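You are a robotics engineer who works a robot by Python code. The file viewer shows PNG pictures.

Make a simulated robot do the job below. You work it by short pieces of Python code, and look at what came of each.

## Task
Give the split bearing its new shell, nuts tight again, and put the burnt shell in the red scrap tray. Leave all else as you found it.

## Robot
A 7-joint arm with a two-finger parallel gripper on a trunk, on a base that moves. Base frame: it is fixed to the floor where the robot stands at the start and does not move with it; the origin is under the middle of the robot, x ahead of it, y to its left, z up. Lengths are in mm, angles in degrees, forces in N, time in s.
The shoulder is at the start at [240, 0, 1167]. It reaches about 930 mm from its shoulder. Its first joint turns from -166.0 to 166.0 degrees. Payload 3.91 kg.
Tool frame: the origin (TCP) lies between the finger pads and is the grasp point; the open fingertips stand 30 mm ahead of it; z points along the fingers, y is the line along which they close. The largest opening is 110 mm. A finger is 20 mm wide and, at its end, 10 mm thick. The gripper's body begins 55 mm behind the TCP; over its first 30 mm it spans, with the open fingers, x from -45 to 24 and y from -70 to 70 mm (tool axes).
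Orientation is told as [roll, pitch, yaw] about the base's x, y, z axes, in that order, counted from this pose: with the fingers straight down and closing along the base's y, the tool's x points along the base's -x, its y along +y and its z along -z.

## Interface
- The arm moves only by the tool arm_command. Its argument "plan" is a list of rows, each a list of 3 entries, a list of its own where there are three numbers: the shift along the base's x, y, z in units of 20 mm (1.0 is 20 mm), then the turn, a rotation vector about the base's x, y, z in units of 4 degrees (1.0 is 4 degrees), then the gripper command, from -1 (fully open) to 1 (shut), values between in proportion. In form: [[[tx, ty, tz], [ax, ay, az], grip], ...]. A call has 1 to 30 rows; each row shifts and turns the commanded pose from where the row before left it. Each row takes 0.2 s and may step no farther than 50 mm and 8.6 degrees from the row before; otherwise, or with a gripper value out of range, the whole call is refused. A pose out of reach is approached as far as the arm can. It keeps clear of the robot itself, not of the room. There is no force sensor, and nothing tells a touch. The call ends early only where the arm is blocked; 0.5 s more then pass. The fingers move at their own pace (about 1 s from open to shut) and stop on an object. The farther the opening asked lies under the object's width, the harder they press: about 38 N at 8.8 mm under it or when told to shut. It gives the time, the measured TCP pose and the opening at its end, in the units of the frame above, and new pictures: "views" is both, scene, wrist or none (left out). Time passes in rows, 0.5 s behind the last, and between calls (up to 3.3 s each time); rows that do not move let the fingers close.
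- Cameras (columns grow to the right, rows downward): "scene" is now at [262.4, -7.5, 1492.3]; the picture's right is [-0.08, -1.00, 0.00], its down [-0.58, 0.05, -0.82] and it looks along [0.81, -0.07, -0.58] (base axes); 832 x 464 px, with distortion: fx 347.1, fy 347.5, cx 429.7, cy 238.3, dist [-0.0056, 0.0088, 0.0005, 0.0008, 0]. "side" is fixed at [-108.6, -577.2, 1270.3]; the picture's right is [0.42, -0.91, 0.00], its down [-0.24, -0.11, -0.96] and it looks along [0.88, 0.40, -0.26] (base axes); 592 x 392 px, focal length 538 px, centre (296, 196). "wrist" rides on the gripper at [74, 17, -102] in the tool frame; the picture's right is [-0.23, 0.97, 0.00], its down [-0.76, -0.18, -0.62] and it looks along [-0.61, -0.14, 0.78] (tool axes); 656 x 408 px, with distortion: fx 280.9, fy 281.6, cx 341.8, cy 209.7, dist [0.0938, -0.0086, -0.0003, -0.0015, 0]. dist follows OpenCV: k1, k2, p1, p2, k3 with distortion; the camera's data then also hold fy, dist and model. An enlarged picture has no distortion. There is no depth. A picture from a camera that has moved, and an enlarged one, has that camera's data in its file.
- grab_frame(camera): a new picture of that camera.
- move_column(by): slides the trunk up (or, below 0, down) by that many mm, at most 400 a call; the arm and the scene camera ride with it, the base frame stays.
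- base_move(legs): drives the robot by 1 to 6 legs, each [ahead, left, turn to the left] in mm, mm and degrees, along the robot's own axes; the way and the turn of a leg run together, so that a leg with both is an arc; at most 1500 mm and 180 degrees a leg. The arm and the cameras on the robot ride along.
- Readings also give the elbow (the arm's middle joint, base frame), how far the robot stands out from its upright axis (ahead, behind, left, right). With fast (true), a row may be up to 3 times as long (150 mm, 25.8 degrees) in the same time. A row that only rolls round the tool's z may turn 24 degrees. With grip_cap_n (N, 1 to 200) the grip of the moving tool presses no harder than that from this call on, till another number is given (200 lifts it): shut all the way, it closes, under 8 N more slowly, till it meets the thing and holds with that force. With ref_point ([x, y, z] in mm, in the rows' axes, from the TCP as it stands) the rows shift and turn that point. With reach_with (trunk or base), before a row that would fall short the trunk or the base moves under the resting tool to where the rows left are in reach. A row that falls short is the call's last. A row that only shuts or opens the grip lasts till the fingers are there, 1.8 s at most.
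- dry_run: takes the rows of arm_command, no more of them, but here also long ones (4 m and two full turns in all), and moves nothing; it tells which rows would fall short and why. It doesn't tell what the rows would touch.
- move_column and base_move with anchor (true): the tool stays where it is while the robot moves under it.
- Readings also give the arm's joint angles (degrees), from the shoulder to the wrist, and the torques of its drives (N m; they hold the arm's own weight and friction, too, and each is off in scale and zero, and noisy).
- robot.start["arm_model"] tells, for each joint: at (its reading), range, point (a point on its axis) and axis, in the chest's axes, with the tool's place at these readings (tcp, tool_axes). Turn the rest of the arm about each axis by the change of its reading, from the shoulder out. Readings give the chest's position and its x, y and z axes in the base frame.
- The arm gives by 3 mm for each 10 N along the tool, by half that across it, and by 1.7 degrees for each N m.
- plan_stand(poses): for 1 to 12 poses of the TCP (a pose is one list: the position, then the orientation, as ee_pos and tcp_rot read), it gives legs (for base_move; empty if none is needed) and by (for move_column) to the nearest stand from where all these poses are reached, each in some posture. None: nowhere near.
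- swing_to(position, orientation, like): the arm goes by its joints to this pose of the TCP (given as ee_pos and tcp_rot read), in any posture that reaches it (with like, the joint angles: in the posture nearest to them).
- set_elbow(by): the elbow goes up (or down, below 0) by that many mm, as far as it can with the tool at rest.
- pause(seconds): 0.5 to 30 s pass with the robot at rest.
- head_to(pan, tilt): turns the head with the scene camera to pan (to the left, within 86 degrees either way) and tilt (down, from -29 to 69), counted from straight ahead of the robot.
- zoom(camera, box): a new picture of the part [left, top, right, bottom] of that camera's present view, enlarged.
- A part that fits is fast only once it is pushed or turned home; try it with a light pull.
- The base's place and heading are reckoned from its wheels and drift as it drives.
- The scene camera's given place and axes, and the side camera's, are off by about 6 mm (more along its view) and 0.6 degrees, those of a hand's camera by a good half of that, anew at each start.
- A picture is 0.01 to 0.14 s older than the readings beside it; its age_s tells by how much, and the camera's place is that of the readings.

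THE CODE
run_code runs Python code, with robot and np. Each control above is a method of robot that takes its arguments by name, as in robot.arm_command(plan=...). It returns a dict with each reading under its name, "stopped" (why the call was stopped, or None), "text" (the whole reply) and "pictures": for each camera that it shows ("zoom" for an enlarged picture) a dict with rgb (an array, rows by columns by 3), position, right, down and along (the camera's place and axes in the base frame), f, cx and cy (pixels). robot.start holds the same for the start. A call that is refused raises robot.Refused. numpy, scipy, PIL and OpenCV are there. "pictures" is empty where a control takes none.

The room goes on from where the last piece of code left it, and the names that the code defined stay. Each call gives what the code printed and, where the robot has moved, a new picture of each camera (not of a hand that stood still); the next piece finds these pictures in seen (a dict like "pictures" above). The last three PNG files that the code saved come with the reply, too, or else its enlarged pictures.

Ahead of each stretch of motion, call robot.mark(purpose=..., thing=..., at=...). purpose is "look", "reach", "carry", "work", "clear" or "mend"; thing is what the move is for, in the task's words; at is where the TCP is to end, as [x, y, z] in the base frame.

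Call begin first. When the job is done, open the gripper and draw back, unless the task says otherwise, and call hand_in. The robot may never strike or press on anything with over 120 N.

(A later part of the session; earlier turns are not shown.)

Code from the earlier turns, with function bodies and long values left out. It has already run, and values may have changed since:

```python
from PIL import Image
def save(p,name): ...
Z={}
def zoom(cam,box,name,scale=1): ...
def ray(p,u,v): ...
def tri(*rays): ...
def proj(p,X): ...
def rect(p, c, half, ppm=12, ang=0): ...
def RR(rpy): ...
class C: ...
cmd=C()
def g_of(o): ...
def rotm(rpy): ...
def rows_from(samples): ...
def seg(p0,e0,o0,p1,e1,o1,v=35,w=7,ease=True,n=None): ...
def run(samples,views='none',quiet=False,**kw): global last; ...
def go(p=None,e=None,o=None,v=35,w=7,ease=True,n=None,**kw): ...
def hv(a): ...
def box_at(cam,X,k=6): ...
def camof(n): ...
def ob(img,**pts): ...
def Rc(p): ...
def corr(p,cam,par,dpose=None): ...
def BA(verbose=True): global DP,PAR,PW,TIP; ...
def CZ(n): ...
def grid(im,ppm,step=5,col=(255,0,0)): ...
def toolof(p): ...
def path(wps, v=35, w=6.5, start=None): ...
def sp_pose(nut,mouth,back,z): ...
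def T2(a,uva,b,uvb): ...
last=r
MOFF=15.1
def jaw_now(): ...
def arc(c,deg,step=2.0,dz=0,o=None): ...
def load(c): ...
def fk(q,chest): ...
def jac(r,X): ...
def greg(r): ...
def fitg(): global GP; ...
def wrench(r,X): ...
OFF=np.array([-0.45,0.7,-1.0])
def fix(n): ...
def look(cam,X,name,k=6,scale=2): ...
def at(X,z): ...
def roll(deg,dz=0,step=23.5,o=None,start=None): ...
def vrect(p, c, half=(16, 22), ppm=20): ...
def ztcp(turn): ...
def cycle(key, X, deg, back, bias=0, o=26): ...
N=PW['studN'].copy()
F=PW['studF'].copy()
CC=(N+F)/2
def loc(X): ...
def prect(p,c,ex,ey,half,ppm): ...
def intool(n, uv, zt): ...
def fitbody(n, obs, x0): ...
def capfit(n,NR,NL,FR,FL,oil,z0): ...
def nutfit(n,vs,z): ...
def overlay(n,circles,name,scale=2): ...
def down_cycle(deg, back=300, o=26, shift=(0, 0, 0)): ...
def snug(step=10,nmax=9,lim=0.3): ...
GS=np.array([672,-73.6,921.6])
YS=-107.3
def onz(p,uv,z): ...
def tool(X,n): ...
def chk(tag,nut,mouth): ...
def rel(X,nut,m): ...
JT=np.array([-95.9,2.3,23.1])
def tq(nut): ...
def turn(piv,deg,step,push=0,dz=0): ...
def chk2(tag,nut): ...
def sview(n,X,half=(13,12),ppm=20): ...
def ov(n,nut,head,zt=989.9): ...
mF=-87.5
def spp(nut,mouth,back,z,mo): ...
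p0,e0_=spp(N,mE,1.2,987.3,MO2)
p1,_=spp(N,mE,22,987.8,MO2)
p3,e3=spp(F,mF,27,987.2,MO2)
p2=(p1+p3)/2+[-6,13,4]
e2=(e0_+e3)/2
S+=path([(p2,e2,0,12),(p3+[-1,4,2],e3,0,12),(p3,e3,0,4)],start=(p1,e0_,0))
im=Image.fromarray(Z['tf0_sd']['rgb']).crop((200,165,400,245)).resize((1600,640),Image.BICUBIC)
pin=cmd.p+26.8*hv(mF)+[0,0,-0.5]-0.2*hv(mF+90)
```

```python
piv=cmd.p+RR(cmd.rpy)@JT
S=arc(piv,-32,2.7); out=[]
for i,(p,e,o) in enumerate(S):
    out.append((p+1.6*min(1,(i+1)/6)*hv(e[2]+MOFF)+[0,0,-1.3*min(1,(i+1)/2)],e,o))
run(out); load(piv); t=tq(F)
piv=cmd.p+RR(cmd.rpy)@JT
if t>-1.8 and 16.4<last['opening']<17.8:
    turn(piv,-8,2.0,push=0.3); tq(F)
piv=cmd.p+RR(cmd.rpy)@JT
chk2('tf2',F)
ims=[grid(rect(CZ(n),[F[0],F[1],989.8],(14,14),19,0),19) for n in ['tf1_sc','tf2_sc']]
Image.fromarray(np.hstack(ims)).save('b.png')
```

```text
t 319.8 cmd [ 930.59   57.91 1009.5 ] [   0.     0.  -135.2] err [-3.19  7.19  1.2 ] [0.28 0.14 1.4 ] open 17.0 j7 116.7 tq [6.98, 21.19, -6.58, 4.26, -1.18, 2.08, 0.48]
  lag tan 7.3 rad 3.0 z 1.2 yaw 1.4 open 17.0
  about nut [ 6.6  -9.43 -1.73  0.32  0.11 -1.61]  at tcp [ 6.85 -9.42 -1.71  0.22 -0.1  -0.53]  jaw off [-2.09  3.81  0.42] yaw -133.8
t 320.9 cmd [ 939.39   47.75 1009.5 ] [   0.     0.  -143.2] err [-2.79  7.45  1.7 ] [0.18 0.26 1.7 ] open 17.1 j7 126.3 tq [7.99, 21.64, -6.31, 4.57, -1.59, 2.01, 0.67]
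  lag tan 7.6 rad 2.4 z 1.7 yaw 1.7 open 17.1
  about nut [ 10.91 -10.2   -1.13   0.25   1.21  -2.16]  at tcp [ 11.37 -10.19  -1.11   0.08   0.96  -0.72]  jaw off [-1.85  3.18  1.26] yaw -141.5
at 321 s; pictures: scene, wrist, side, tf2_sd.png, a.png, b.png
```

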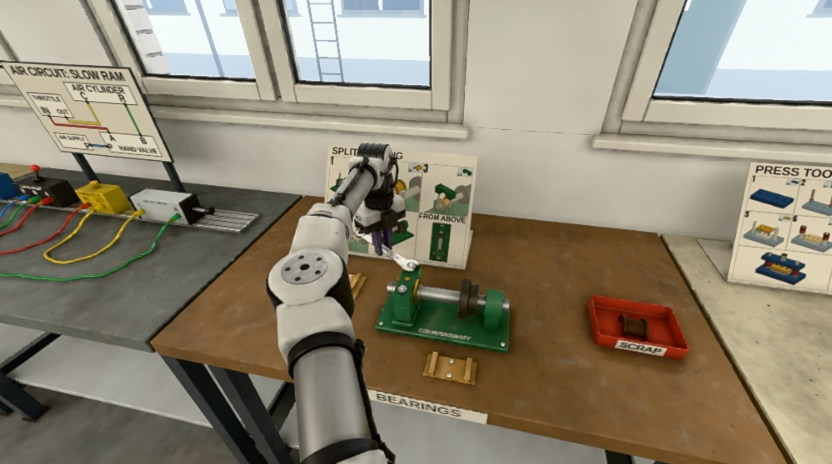

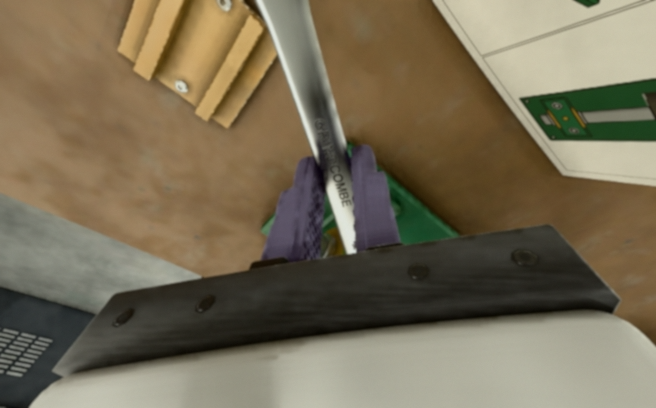

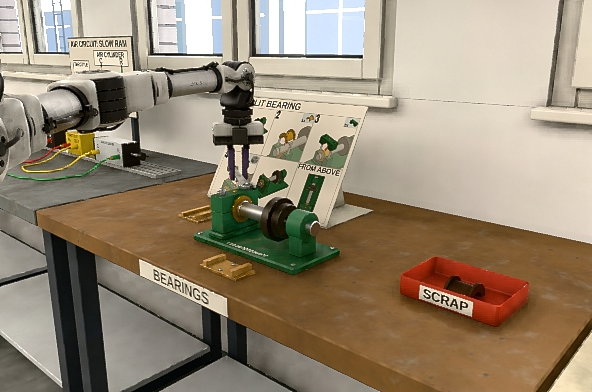

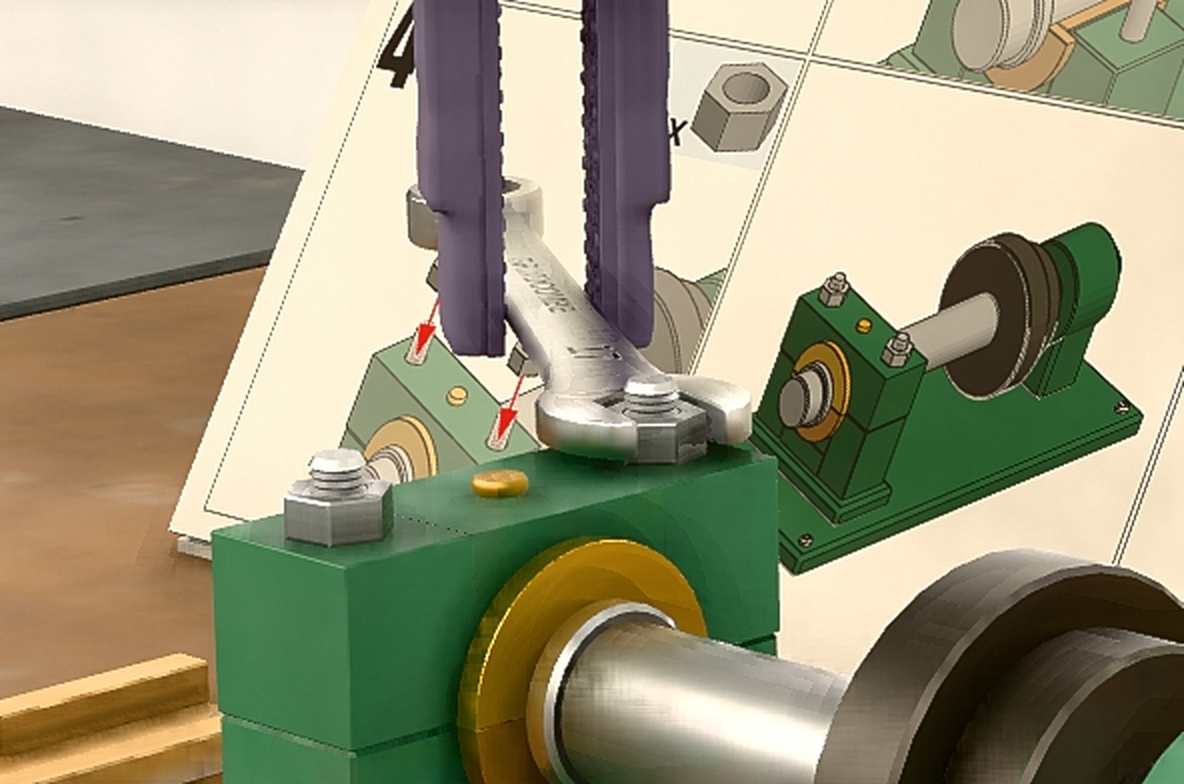

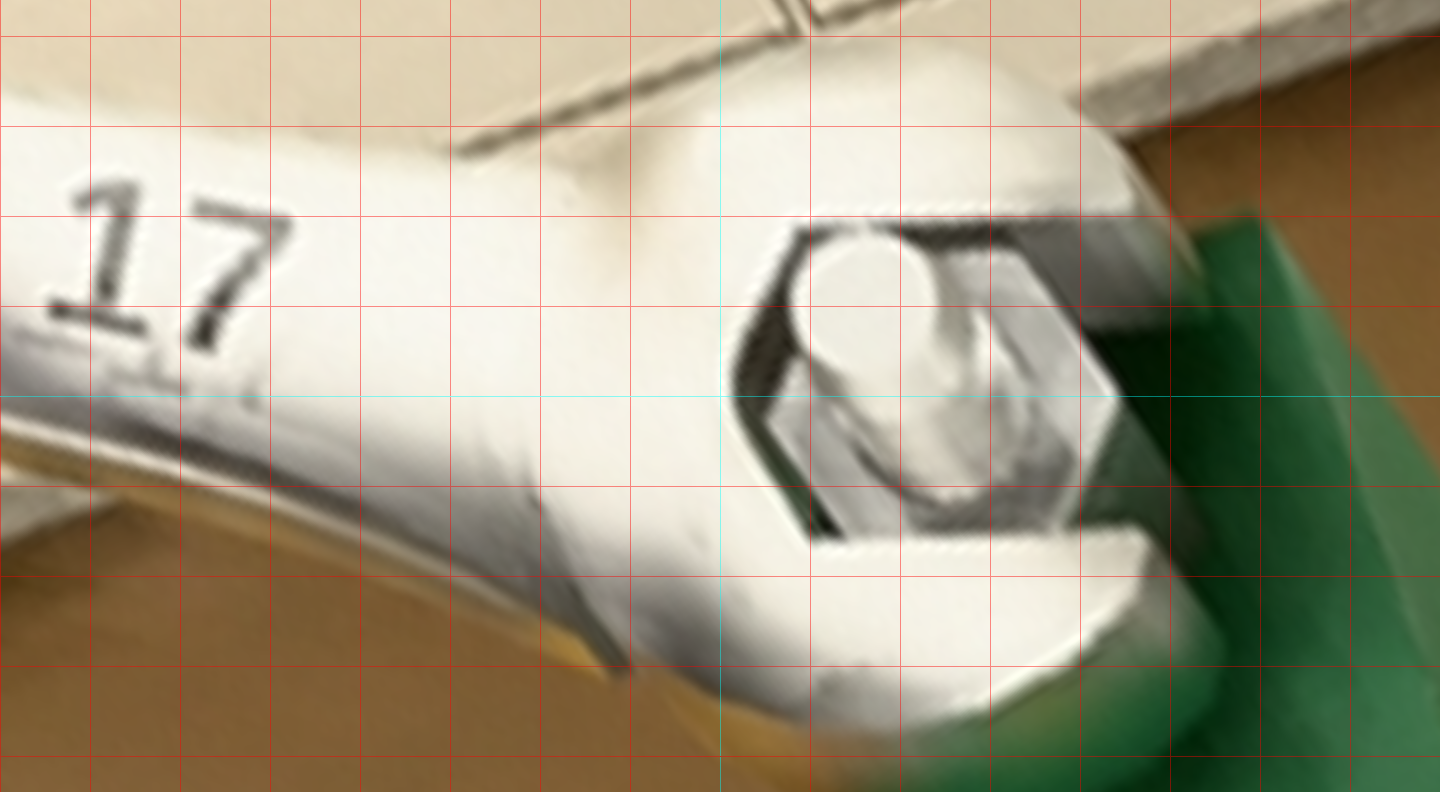

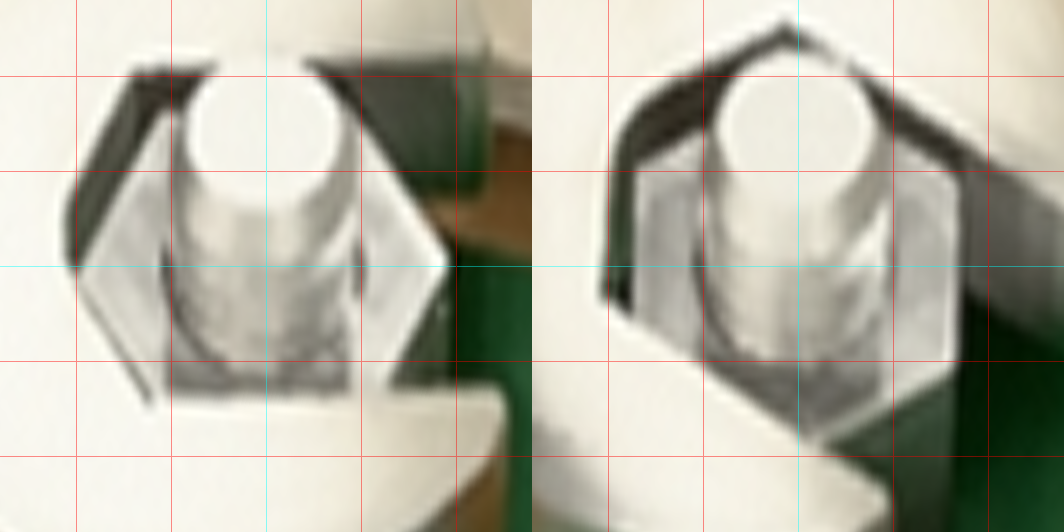

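```python
mE=-121.4; MO2=15.5
p0,e0_=spp(F,mE,1.0,987.0,MO2); p1,_=spp(F,mE,22,988.0,MO2)
robot.mark(purpose='carry',thing='spanner back to its rest',at=[671.5,-72.6,921.5])
S=seg(cmd.p,cmd.rpy,0,p0,e0_,0,n=3)
S+=[(p0+(p1-p0)*t,e0_,0) for t in (0.12,0.32,0.62,1.0)]
S+=path([(p1+[-3,14,20],e0_+[0,0,3],0,10),([850,85,1043],[0,0,-122],0,26),([706,8,1030],[0,0,-109],0,32),(GS+[1,4,35],[0,0,YS],0,26),(GS+[0,0,8],[0,0,YS],0,10),(GS+[0,0,0.3],[0,0,YS],0,4)],start=(p1,e0_,0))
for s in S: print(np.round(s[0],1),round(s[1][2],1),np.round(s[0]+OFF+RR(s[1])@JT,1))
```

```text
[ 937.9   50.7 1010. ] -141.4 [863.9 -10.3 985.9]
[ 935.7   55.  1010.6] -138.7 [864.7  -9.3 986.5]
[ 934.1   58.  1011.1] -136.9 [865.2  -8.6 987. ]
[ 935.5   60.1 1011.2] -136.9 [866.6  -6.4 987.1]
[ 937.6   63.7 1011.4] -136.9 [868.7  -2.8 987.3]
[ 940.9   69.1 1011.7] -136.9 [872.    2.6 987.6]
[ 945.1   75.9 1012.1] -136.9 [876.2   9.4 988. ]
[ 944.8   81.8 1019.1] -136.4 [876.5  14.7 995. ]
[ 943.9   87.1 1026. ] -135.5 [ 876.7   18.9 1001.9]
[ 942.3   89.8 1031.5] -134.1 [ 876.8   20.1 1007.4]
[ 933.1   89.6 1035.7] -132.0 [ 870.2   17.4 1011.6]
[ 908.    88.5 1039.5] -128.6 [ 849.5   12.9 1015.4]
[ 874.9   86.8 1042.2] -124.7 [ 821.7    7.4 1018.1]
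[ 843.8   84.2 1043. ] -121.3 [ 795.4    1.8 1018.9]
[ 810.7   75.1 1042. ] -118.0 [ 767.2  -10.  1017.9]
[ 774.5   58.7 1039.9] -114.6 [ 736.2  -28.7 1015.8]
[ 740.5   38.4 1036.6] -111.6 [ 706.8  -50.9 1012.5]
[ 714.3   17.5 1032.4] -109.6 [ 684.   -72.9 1008.3]
[ 699.6   -2.2 1025.6] -108.6 [ 670.7  -93.1 1001.5]
[ 688.1  -26.5 1008.1] -108.0 [ 660.2 -117.7  984. ]
[679.3 -49.9 985.6] -107.6 [ 652.1 -141.3  961.5]
[674.1 -66.  964.9] -107.3 [ 647.2 -157.5  940.8]
[672.7 -70.7 951.2] -107.3 [ 646.  -162.2  927.1]
[672.3 -72.5 940.4] -107.3 [ 645.5 -164.1  916.3]
[672.  -73.5 932.3] -107.3 [ 645.3 -165.   908.2]
[672.  -73.6 927.3] -107.3 [ 645.2 -165.1  903.2]
[672.  -73.6 923.8] -107.3 [ 645.2 -165.1  899.7]
[672.  -73.6 921.9] -107.3 [ 645.2 -165.1  897.8]
at 321 s; pictures: none, as the robot has not moved
```

```python
run(S)
look('side',[668,-85,898],'sp5_sd',k=4); look('scene',[672,-73,900],'sp5',k=4,scale=0)
im=rect(CZ('sp5'),np.array([671.5,-72.6,899.5]),(30,120),6.5,-107.3+90); Image.fromarray(grid(im,6.5,10)).save('a.png')
```

```text
t 326.9 cmd [672.  -73.6 921.9] [   0.     0.  -107.3] err [0.1 0.6 0.8] [ 0.03  0.1  -0.  ] open 17.0 j7 39.3 tq [-0.03, 13.61, -7.5, 1.27, 0.06, 0.18, -0.09]
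at 327 s; pictures: scene, wrist, side, sp5_sd.png, a.png
```

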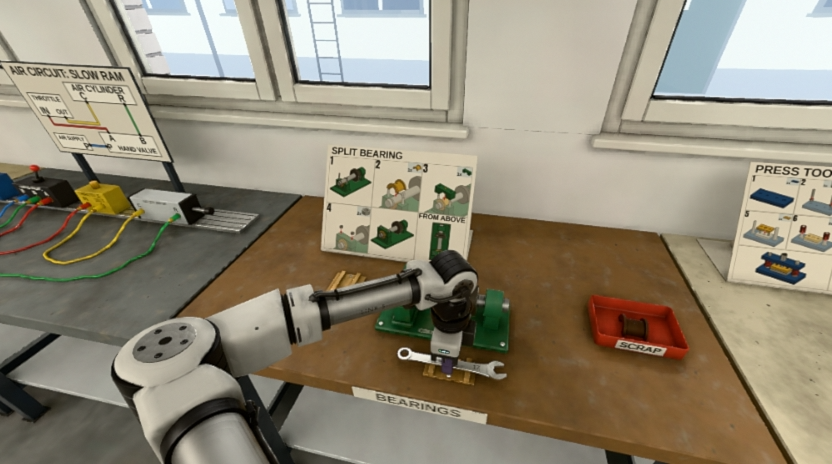

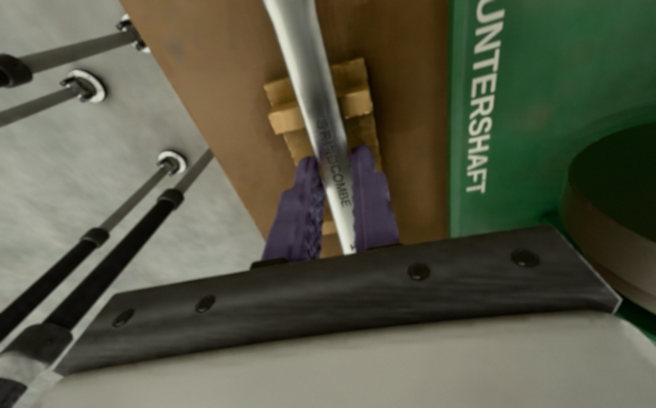

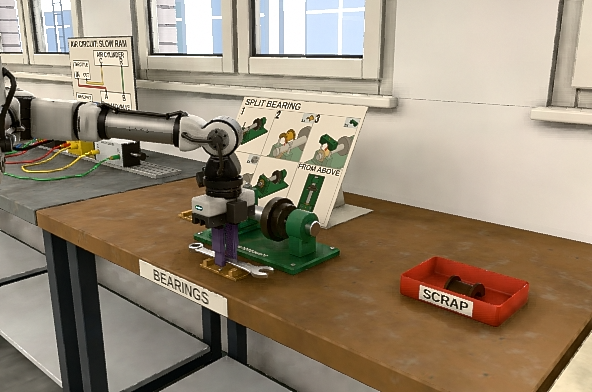

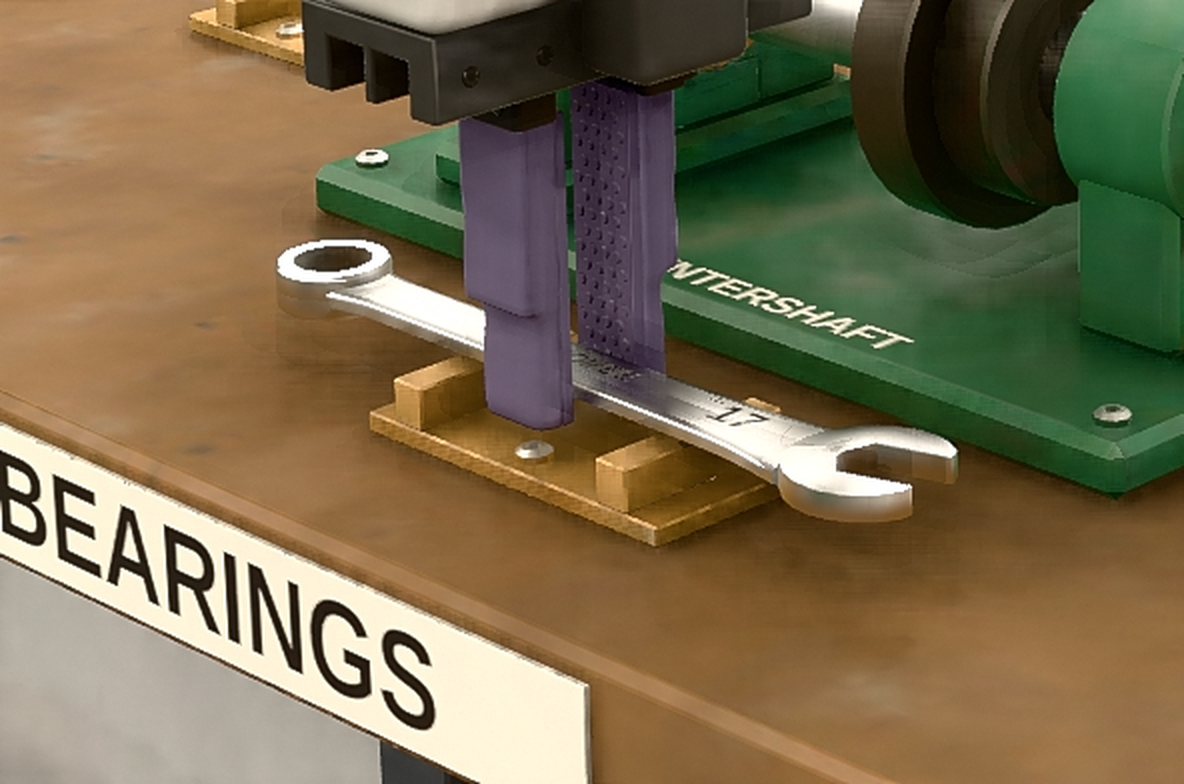

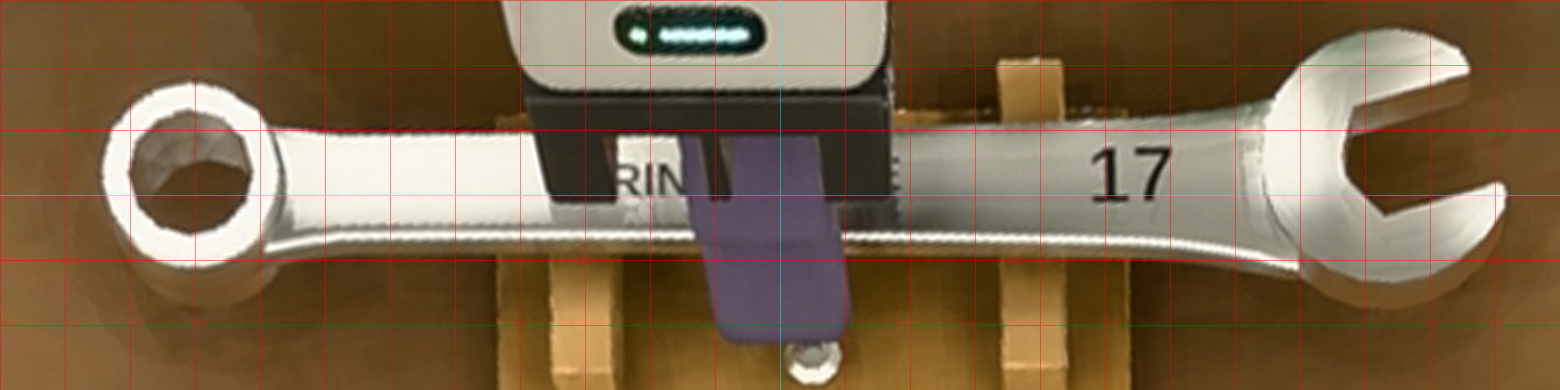

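```python
pd=cmd.p+[0,0,-1.3]
run([(pd,cmd.rpy,0)])
robot.mark(purpose='clear',thing='spanner',at=[610,60,1110])
go(o=32,n=1)
run(path([(pd+[0,0,40],cmd.rpy,32,14),([645,-25,1045],[0,0,-104],70,30),([610,60,1110],[0,0,-98],110,32)]))
look('scene',[790,-50,940],'fin_sc',k=2.4); look('side',[CC[0],CC[1],965],'fin_sd',k=6); look('scene',[736,-488,895],'fin_tray',k=4,scale=1)
```

```text
t 327.3 cmd [672.  -73.6 920.6] [   0.     0.  -107.3] err [0.2 1.6 1.4] [0.03 0.1  0.1 ] open 17.0 j7 39.3 tq [0.05, 14.36, -7.15, 1.18, -0.02, 0.05, -0.12]
t 328.0 cmd [672.  -73.6 920.6] [   0.     0.  -107.3] err [0.2 1.6 1.4] [0.13 0.07 0.1 ] open 32.1 j7 39.3 tq [-0.75, 13.27, -7.32, 1.43, -0.02, 0.13, -0.02]
t 330.5 cmd [ 610.   60. 1110.] [  0.   0. -98.] err [1.  1.3 0.6] [-0.27  0.24 -0.2 ] open 109.8 j7 44.7 tq [-0.7, 11.82, -6.11, -1.59, 0.05, 0.0, -0.01]
at 331 s; pictures: scene, wrist, side, fin_sc.png, fin_sd.png, fin_tray.png
```

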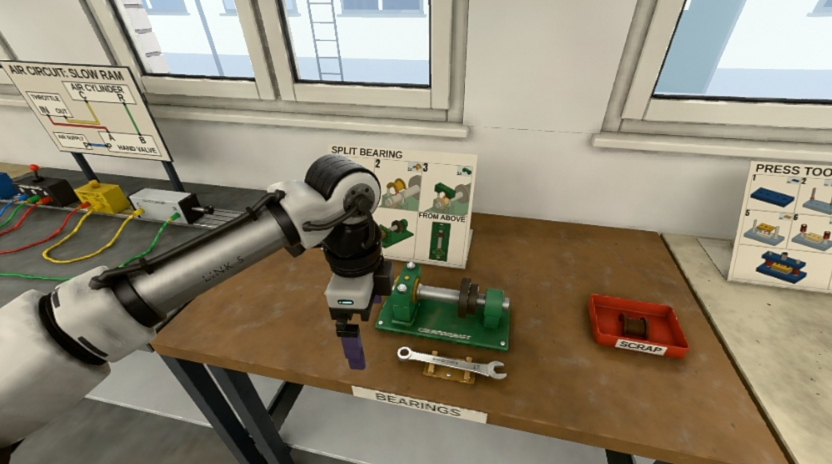

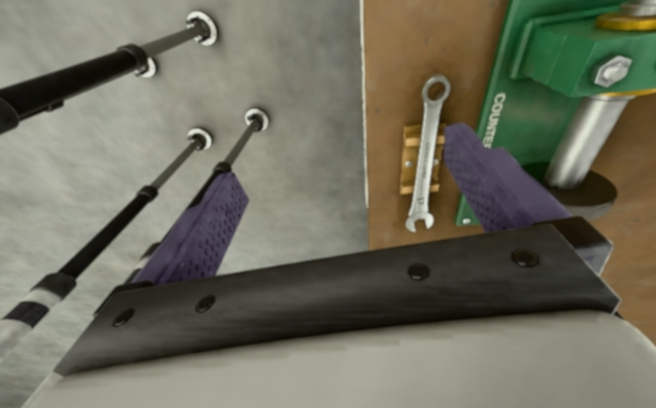

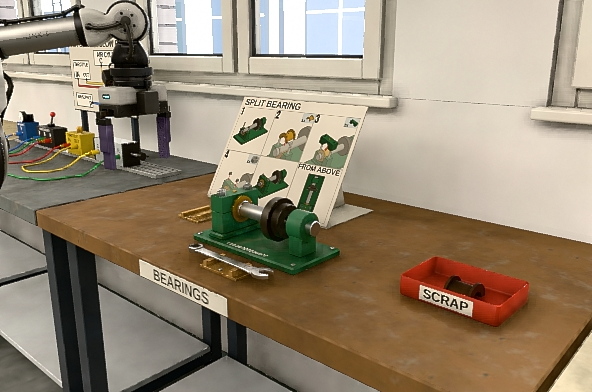

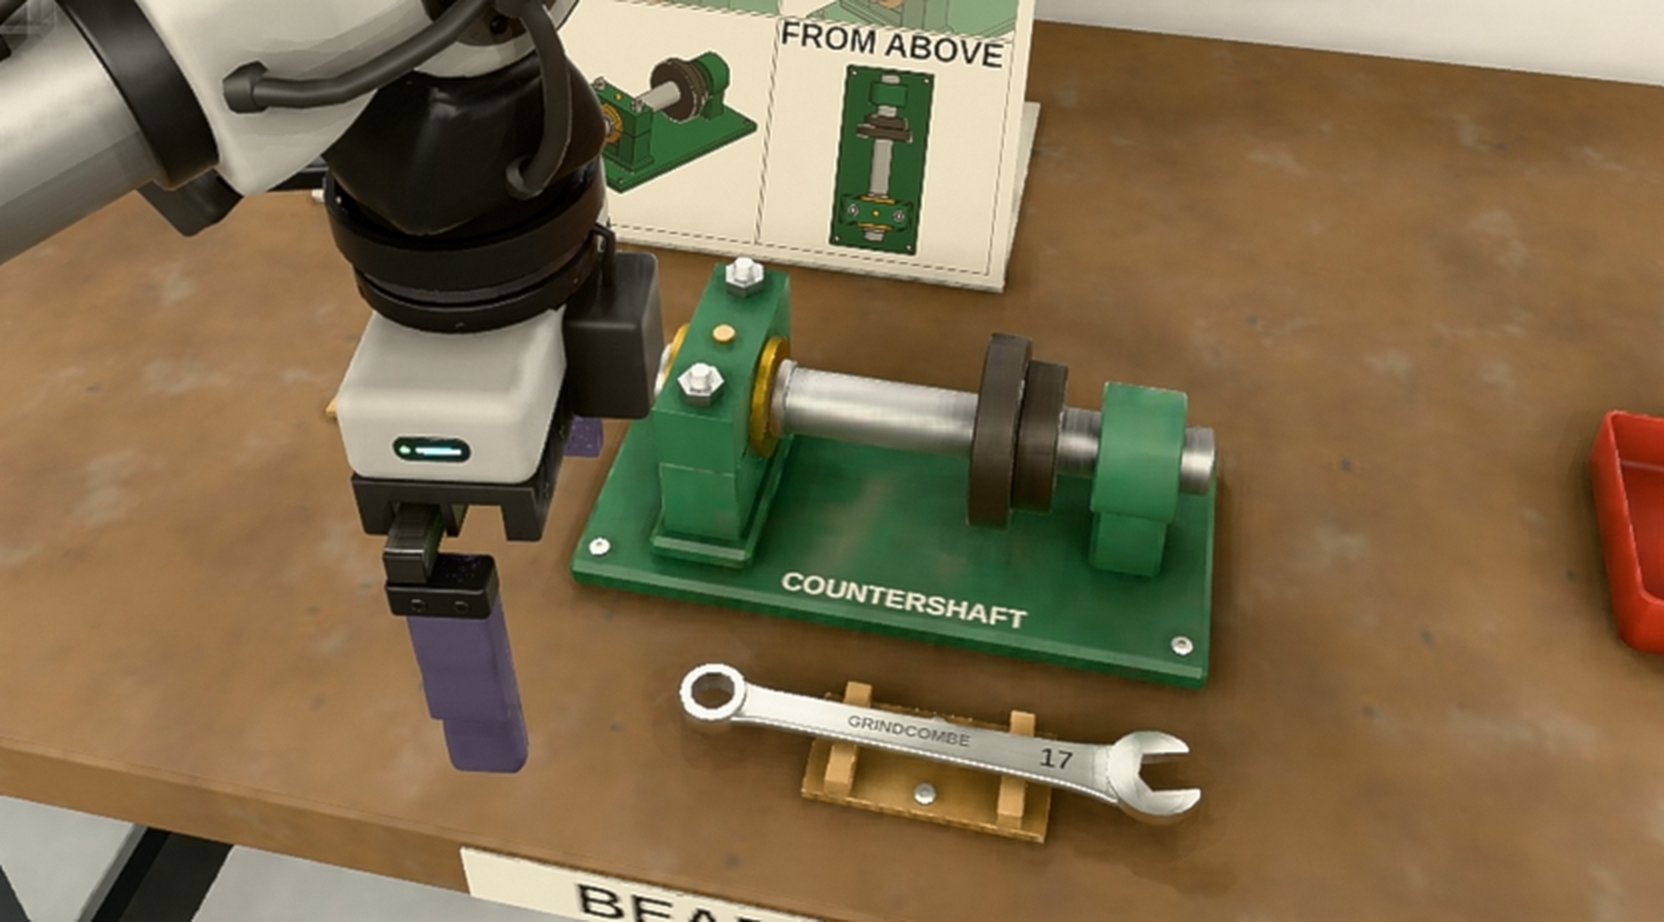

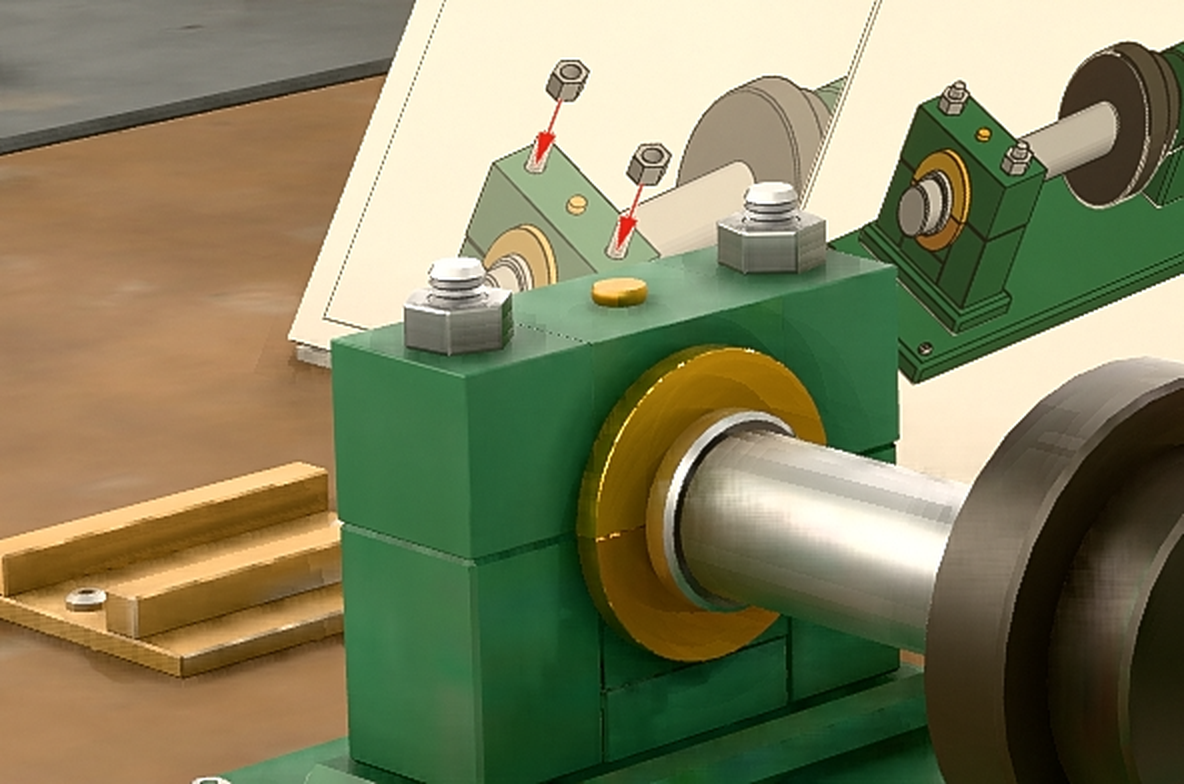

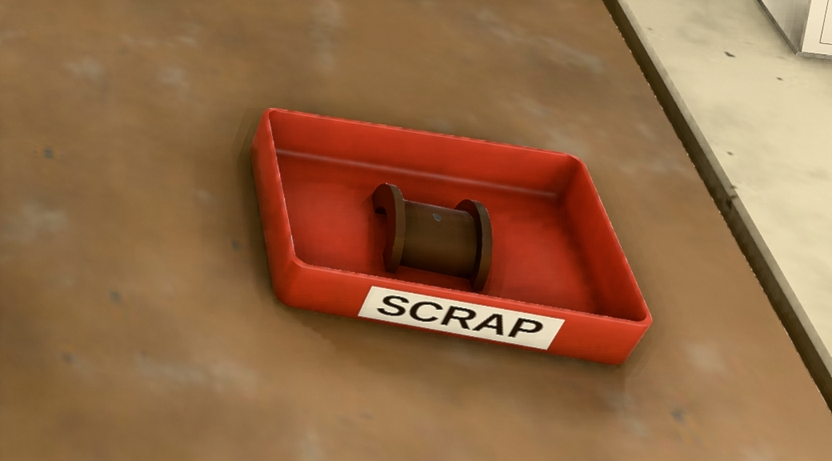

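```python
look('scene',[CC[0],CC[1],990],'fin2',k=6,scale=0)
Image.fromarray(np.hstack([grid(rect(CZ('fin2'),[X[0],X[1],990.0],(14,14),19,0),19) for X in (N,F)])).save('a.png')
s0=robot.start['pictures']; 
now=robot.grab_frame(camera='side')['pictures']['side']['rgb']
if 'side' in s0:
    Image.fromarray(np.hstack([s0['side']['rgb'],now])).resize((1776,588),Image.LANCZOS).save('b.png')
nw=robot.grab_frame(camera='scene')['pictures']['scene']['rgb']
Image.fromarray(np.hstack([s0['scene']['rgb'],nw])).save('c.png')
```

```text
at 331 s; pictures: a.png, b.png, c.png
```

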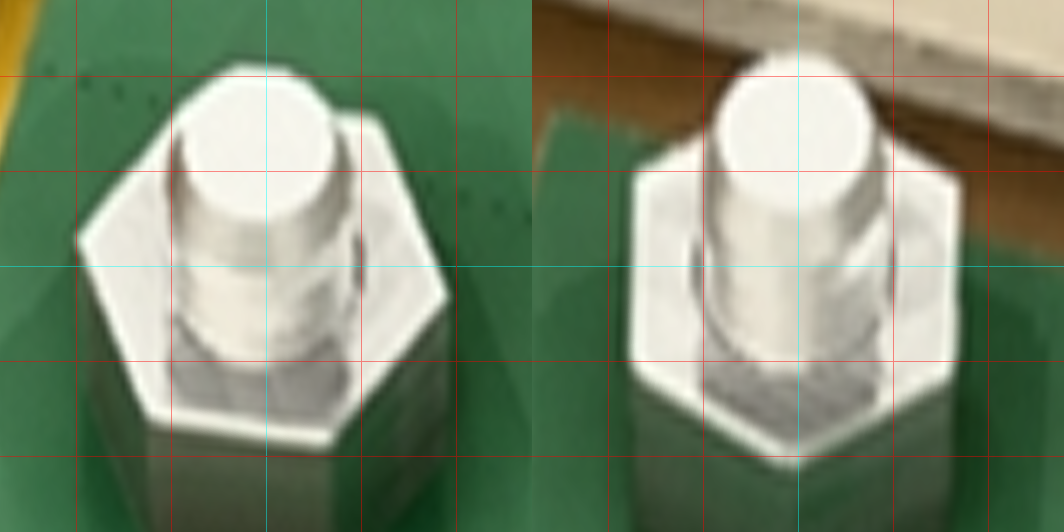

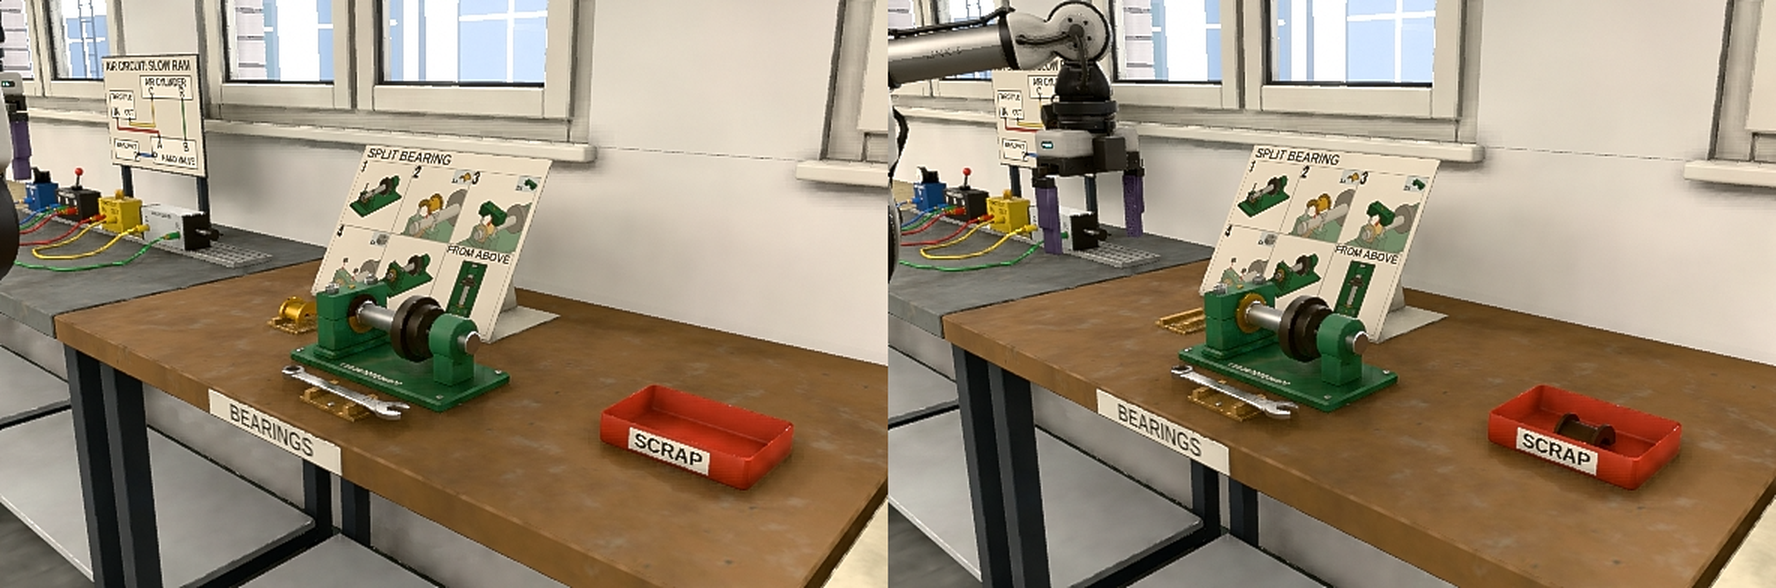

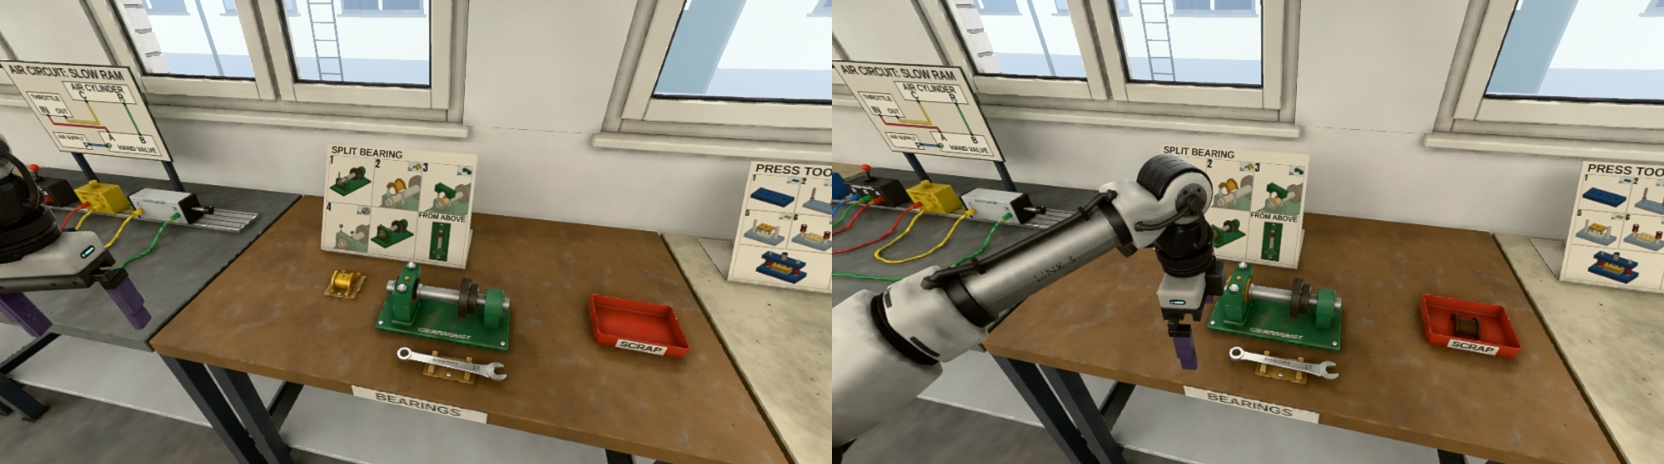

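Request:
hand_in()

```text
Handed in.
```

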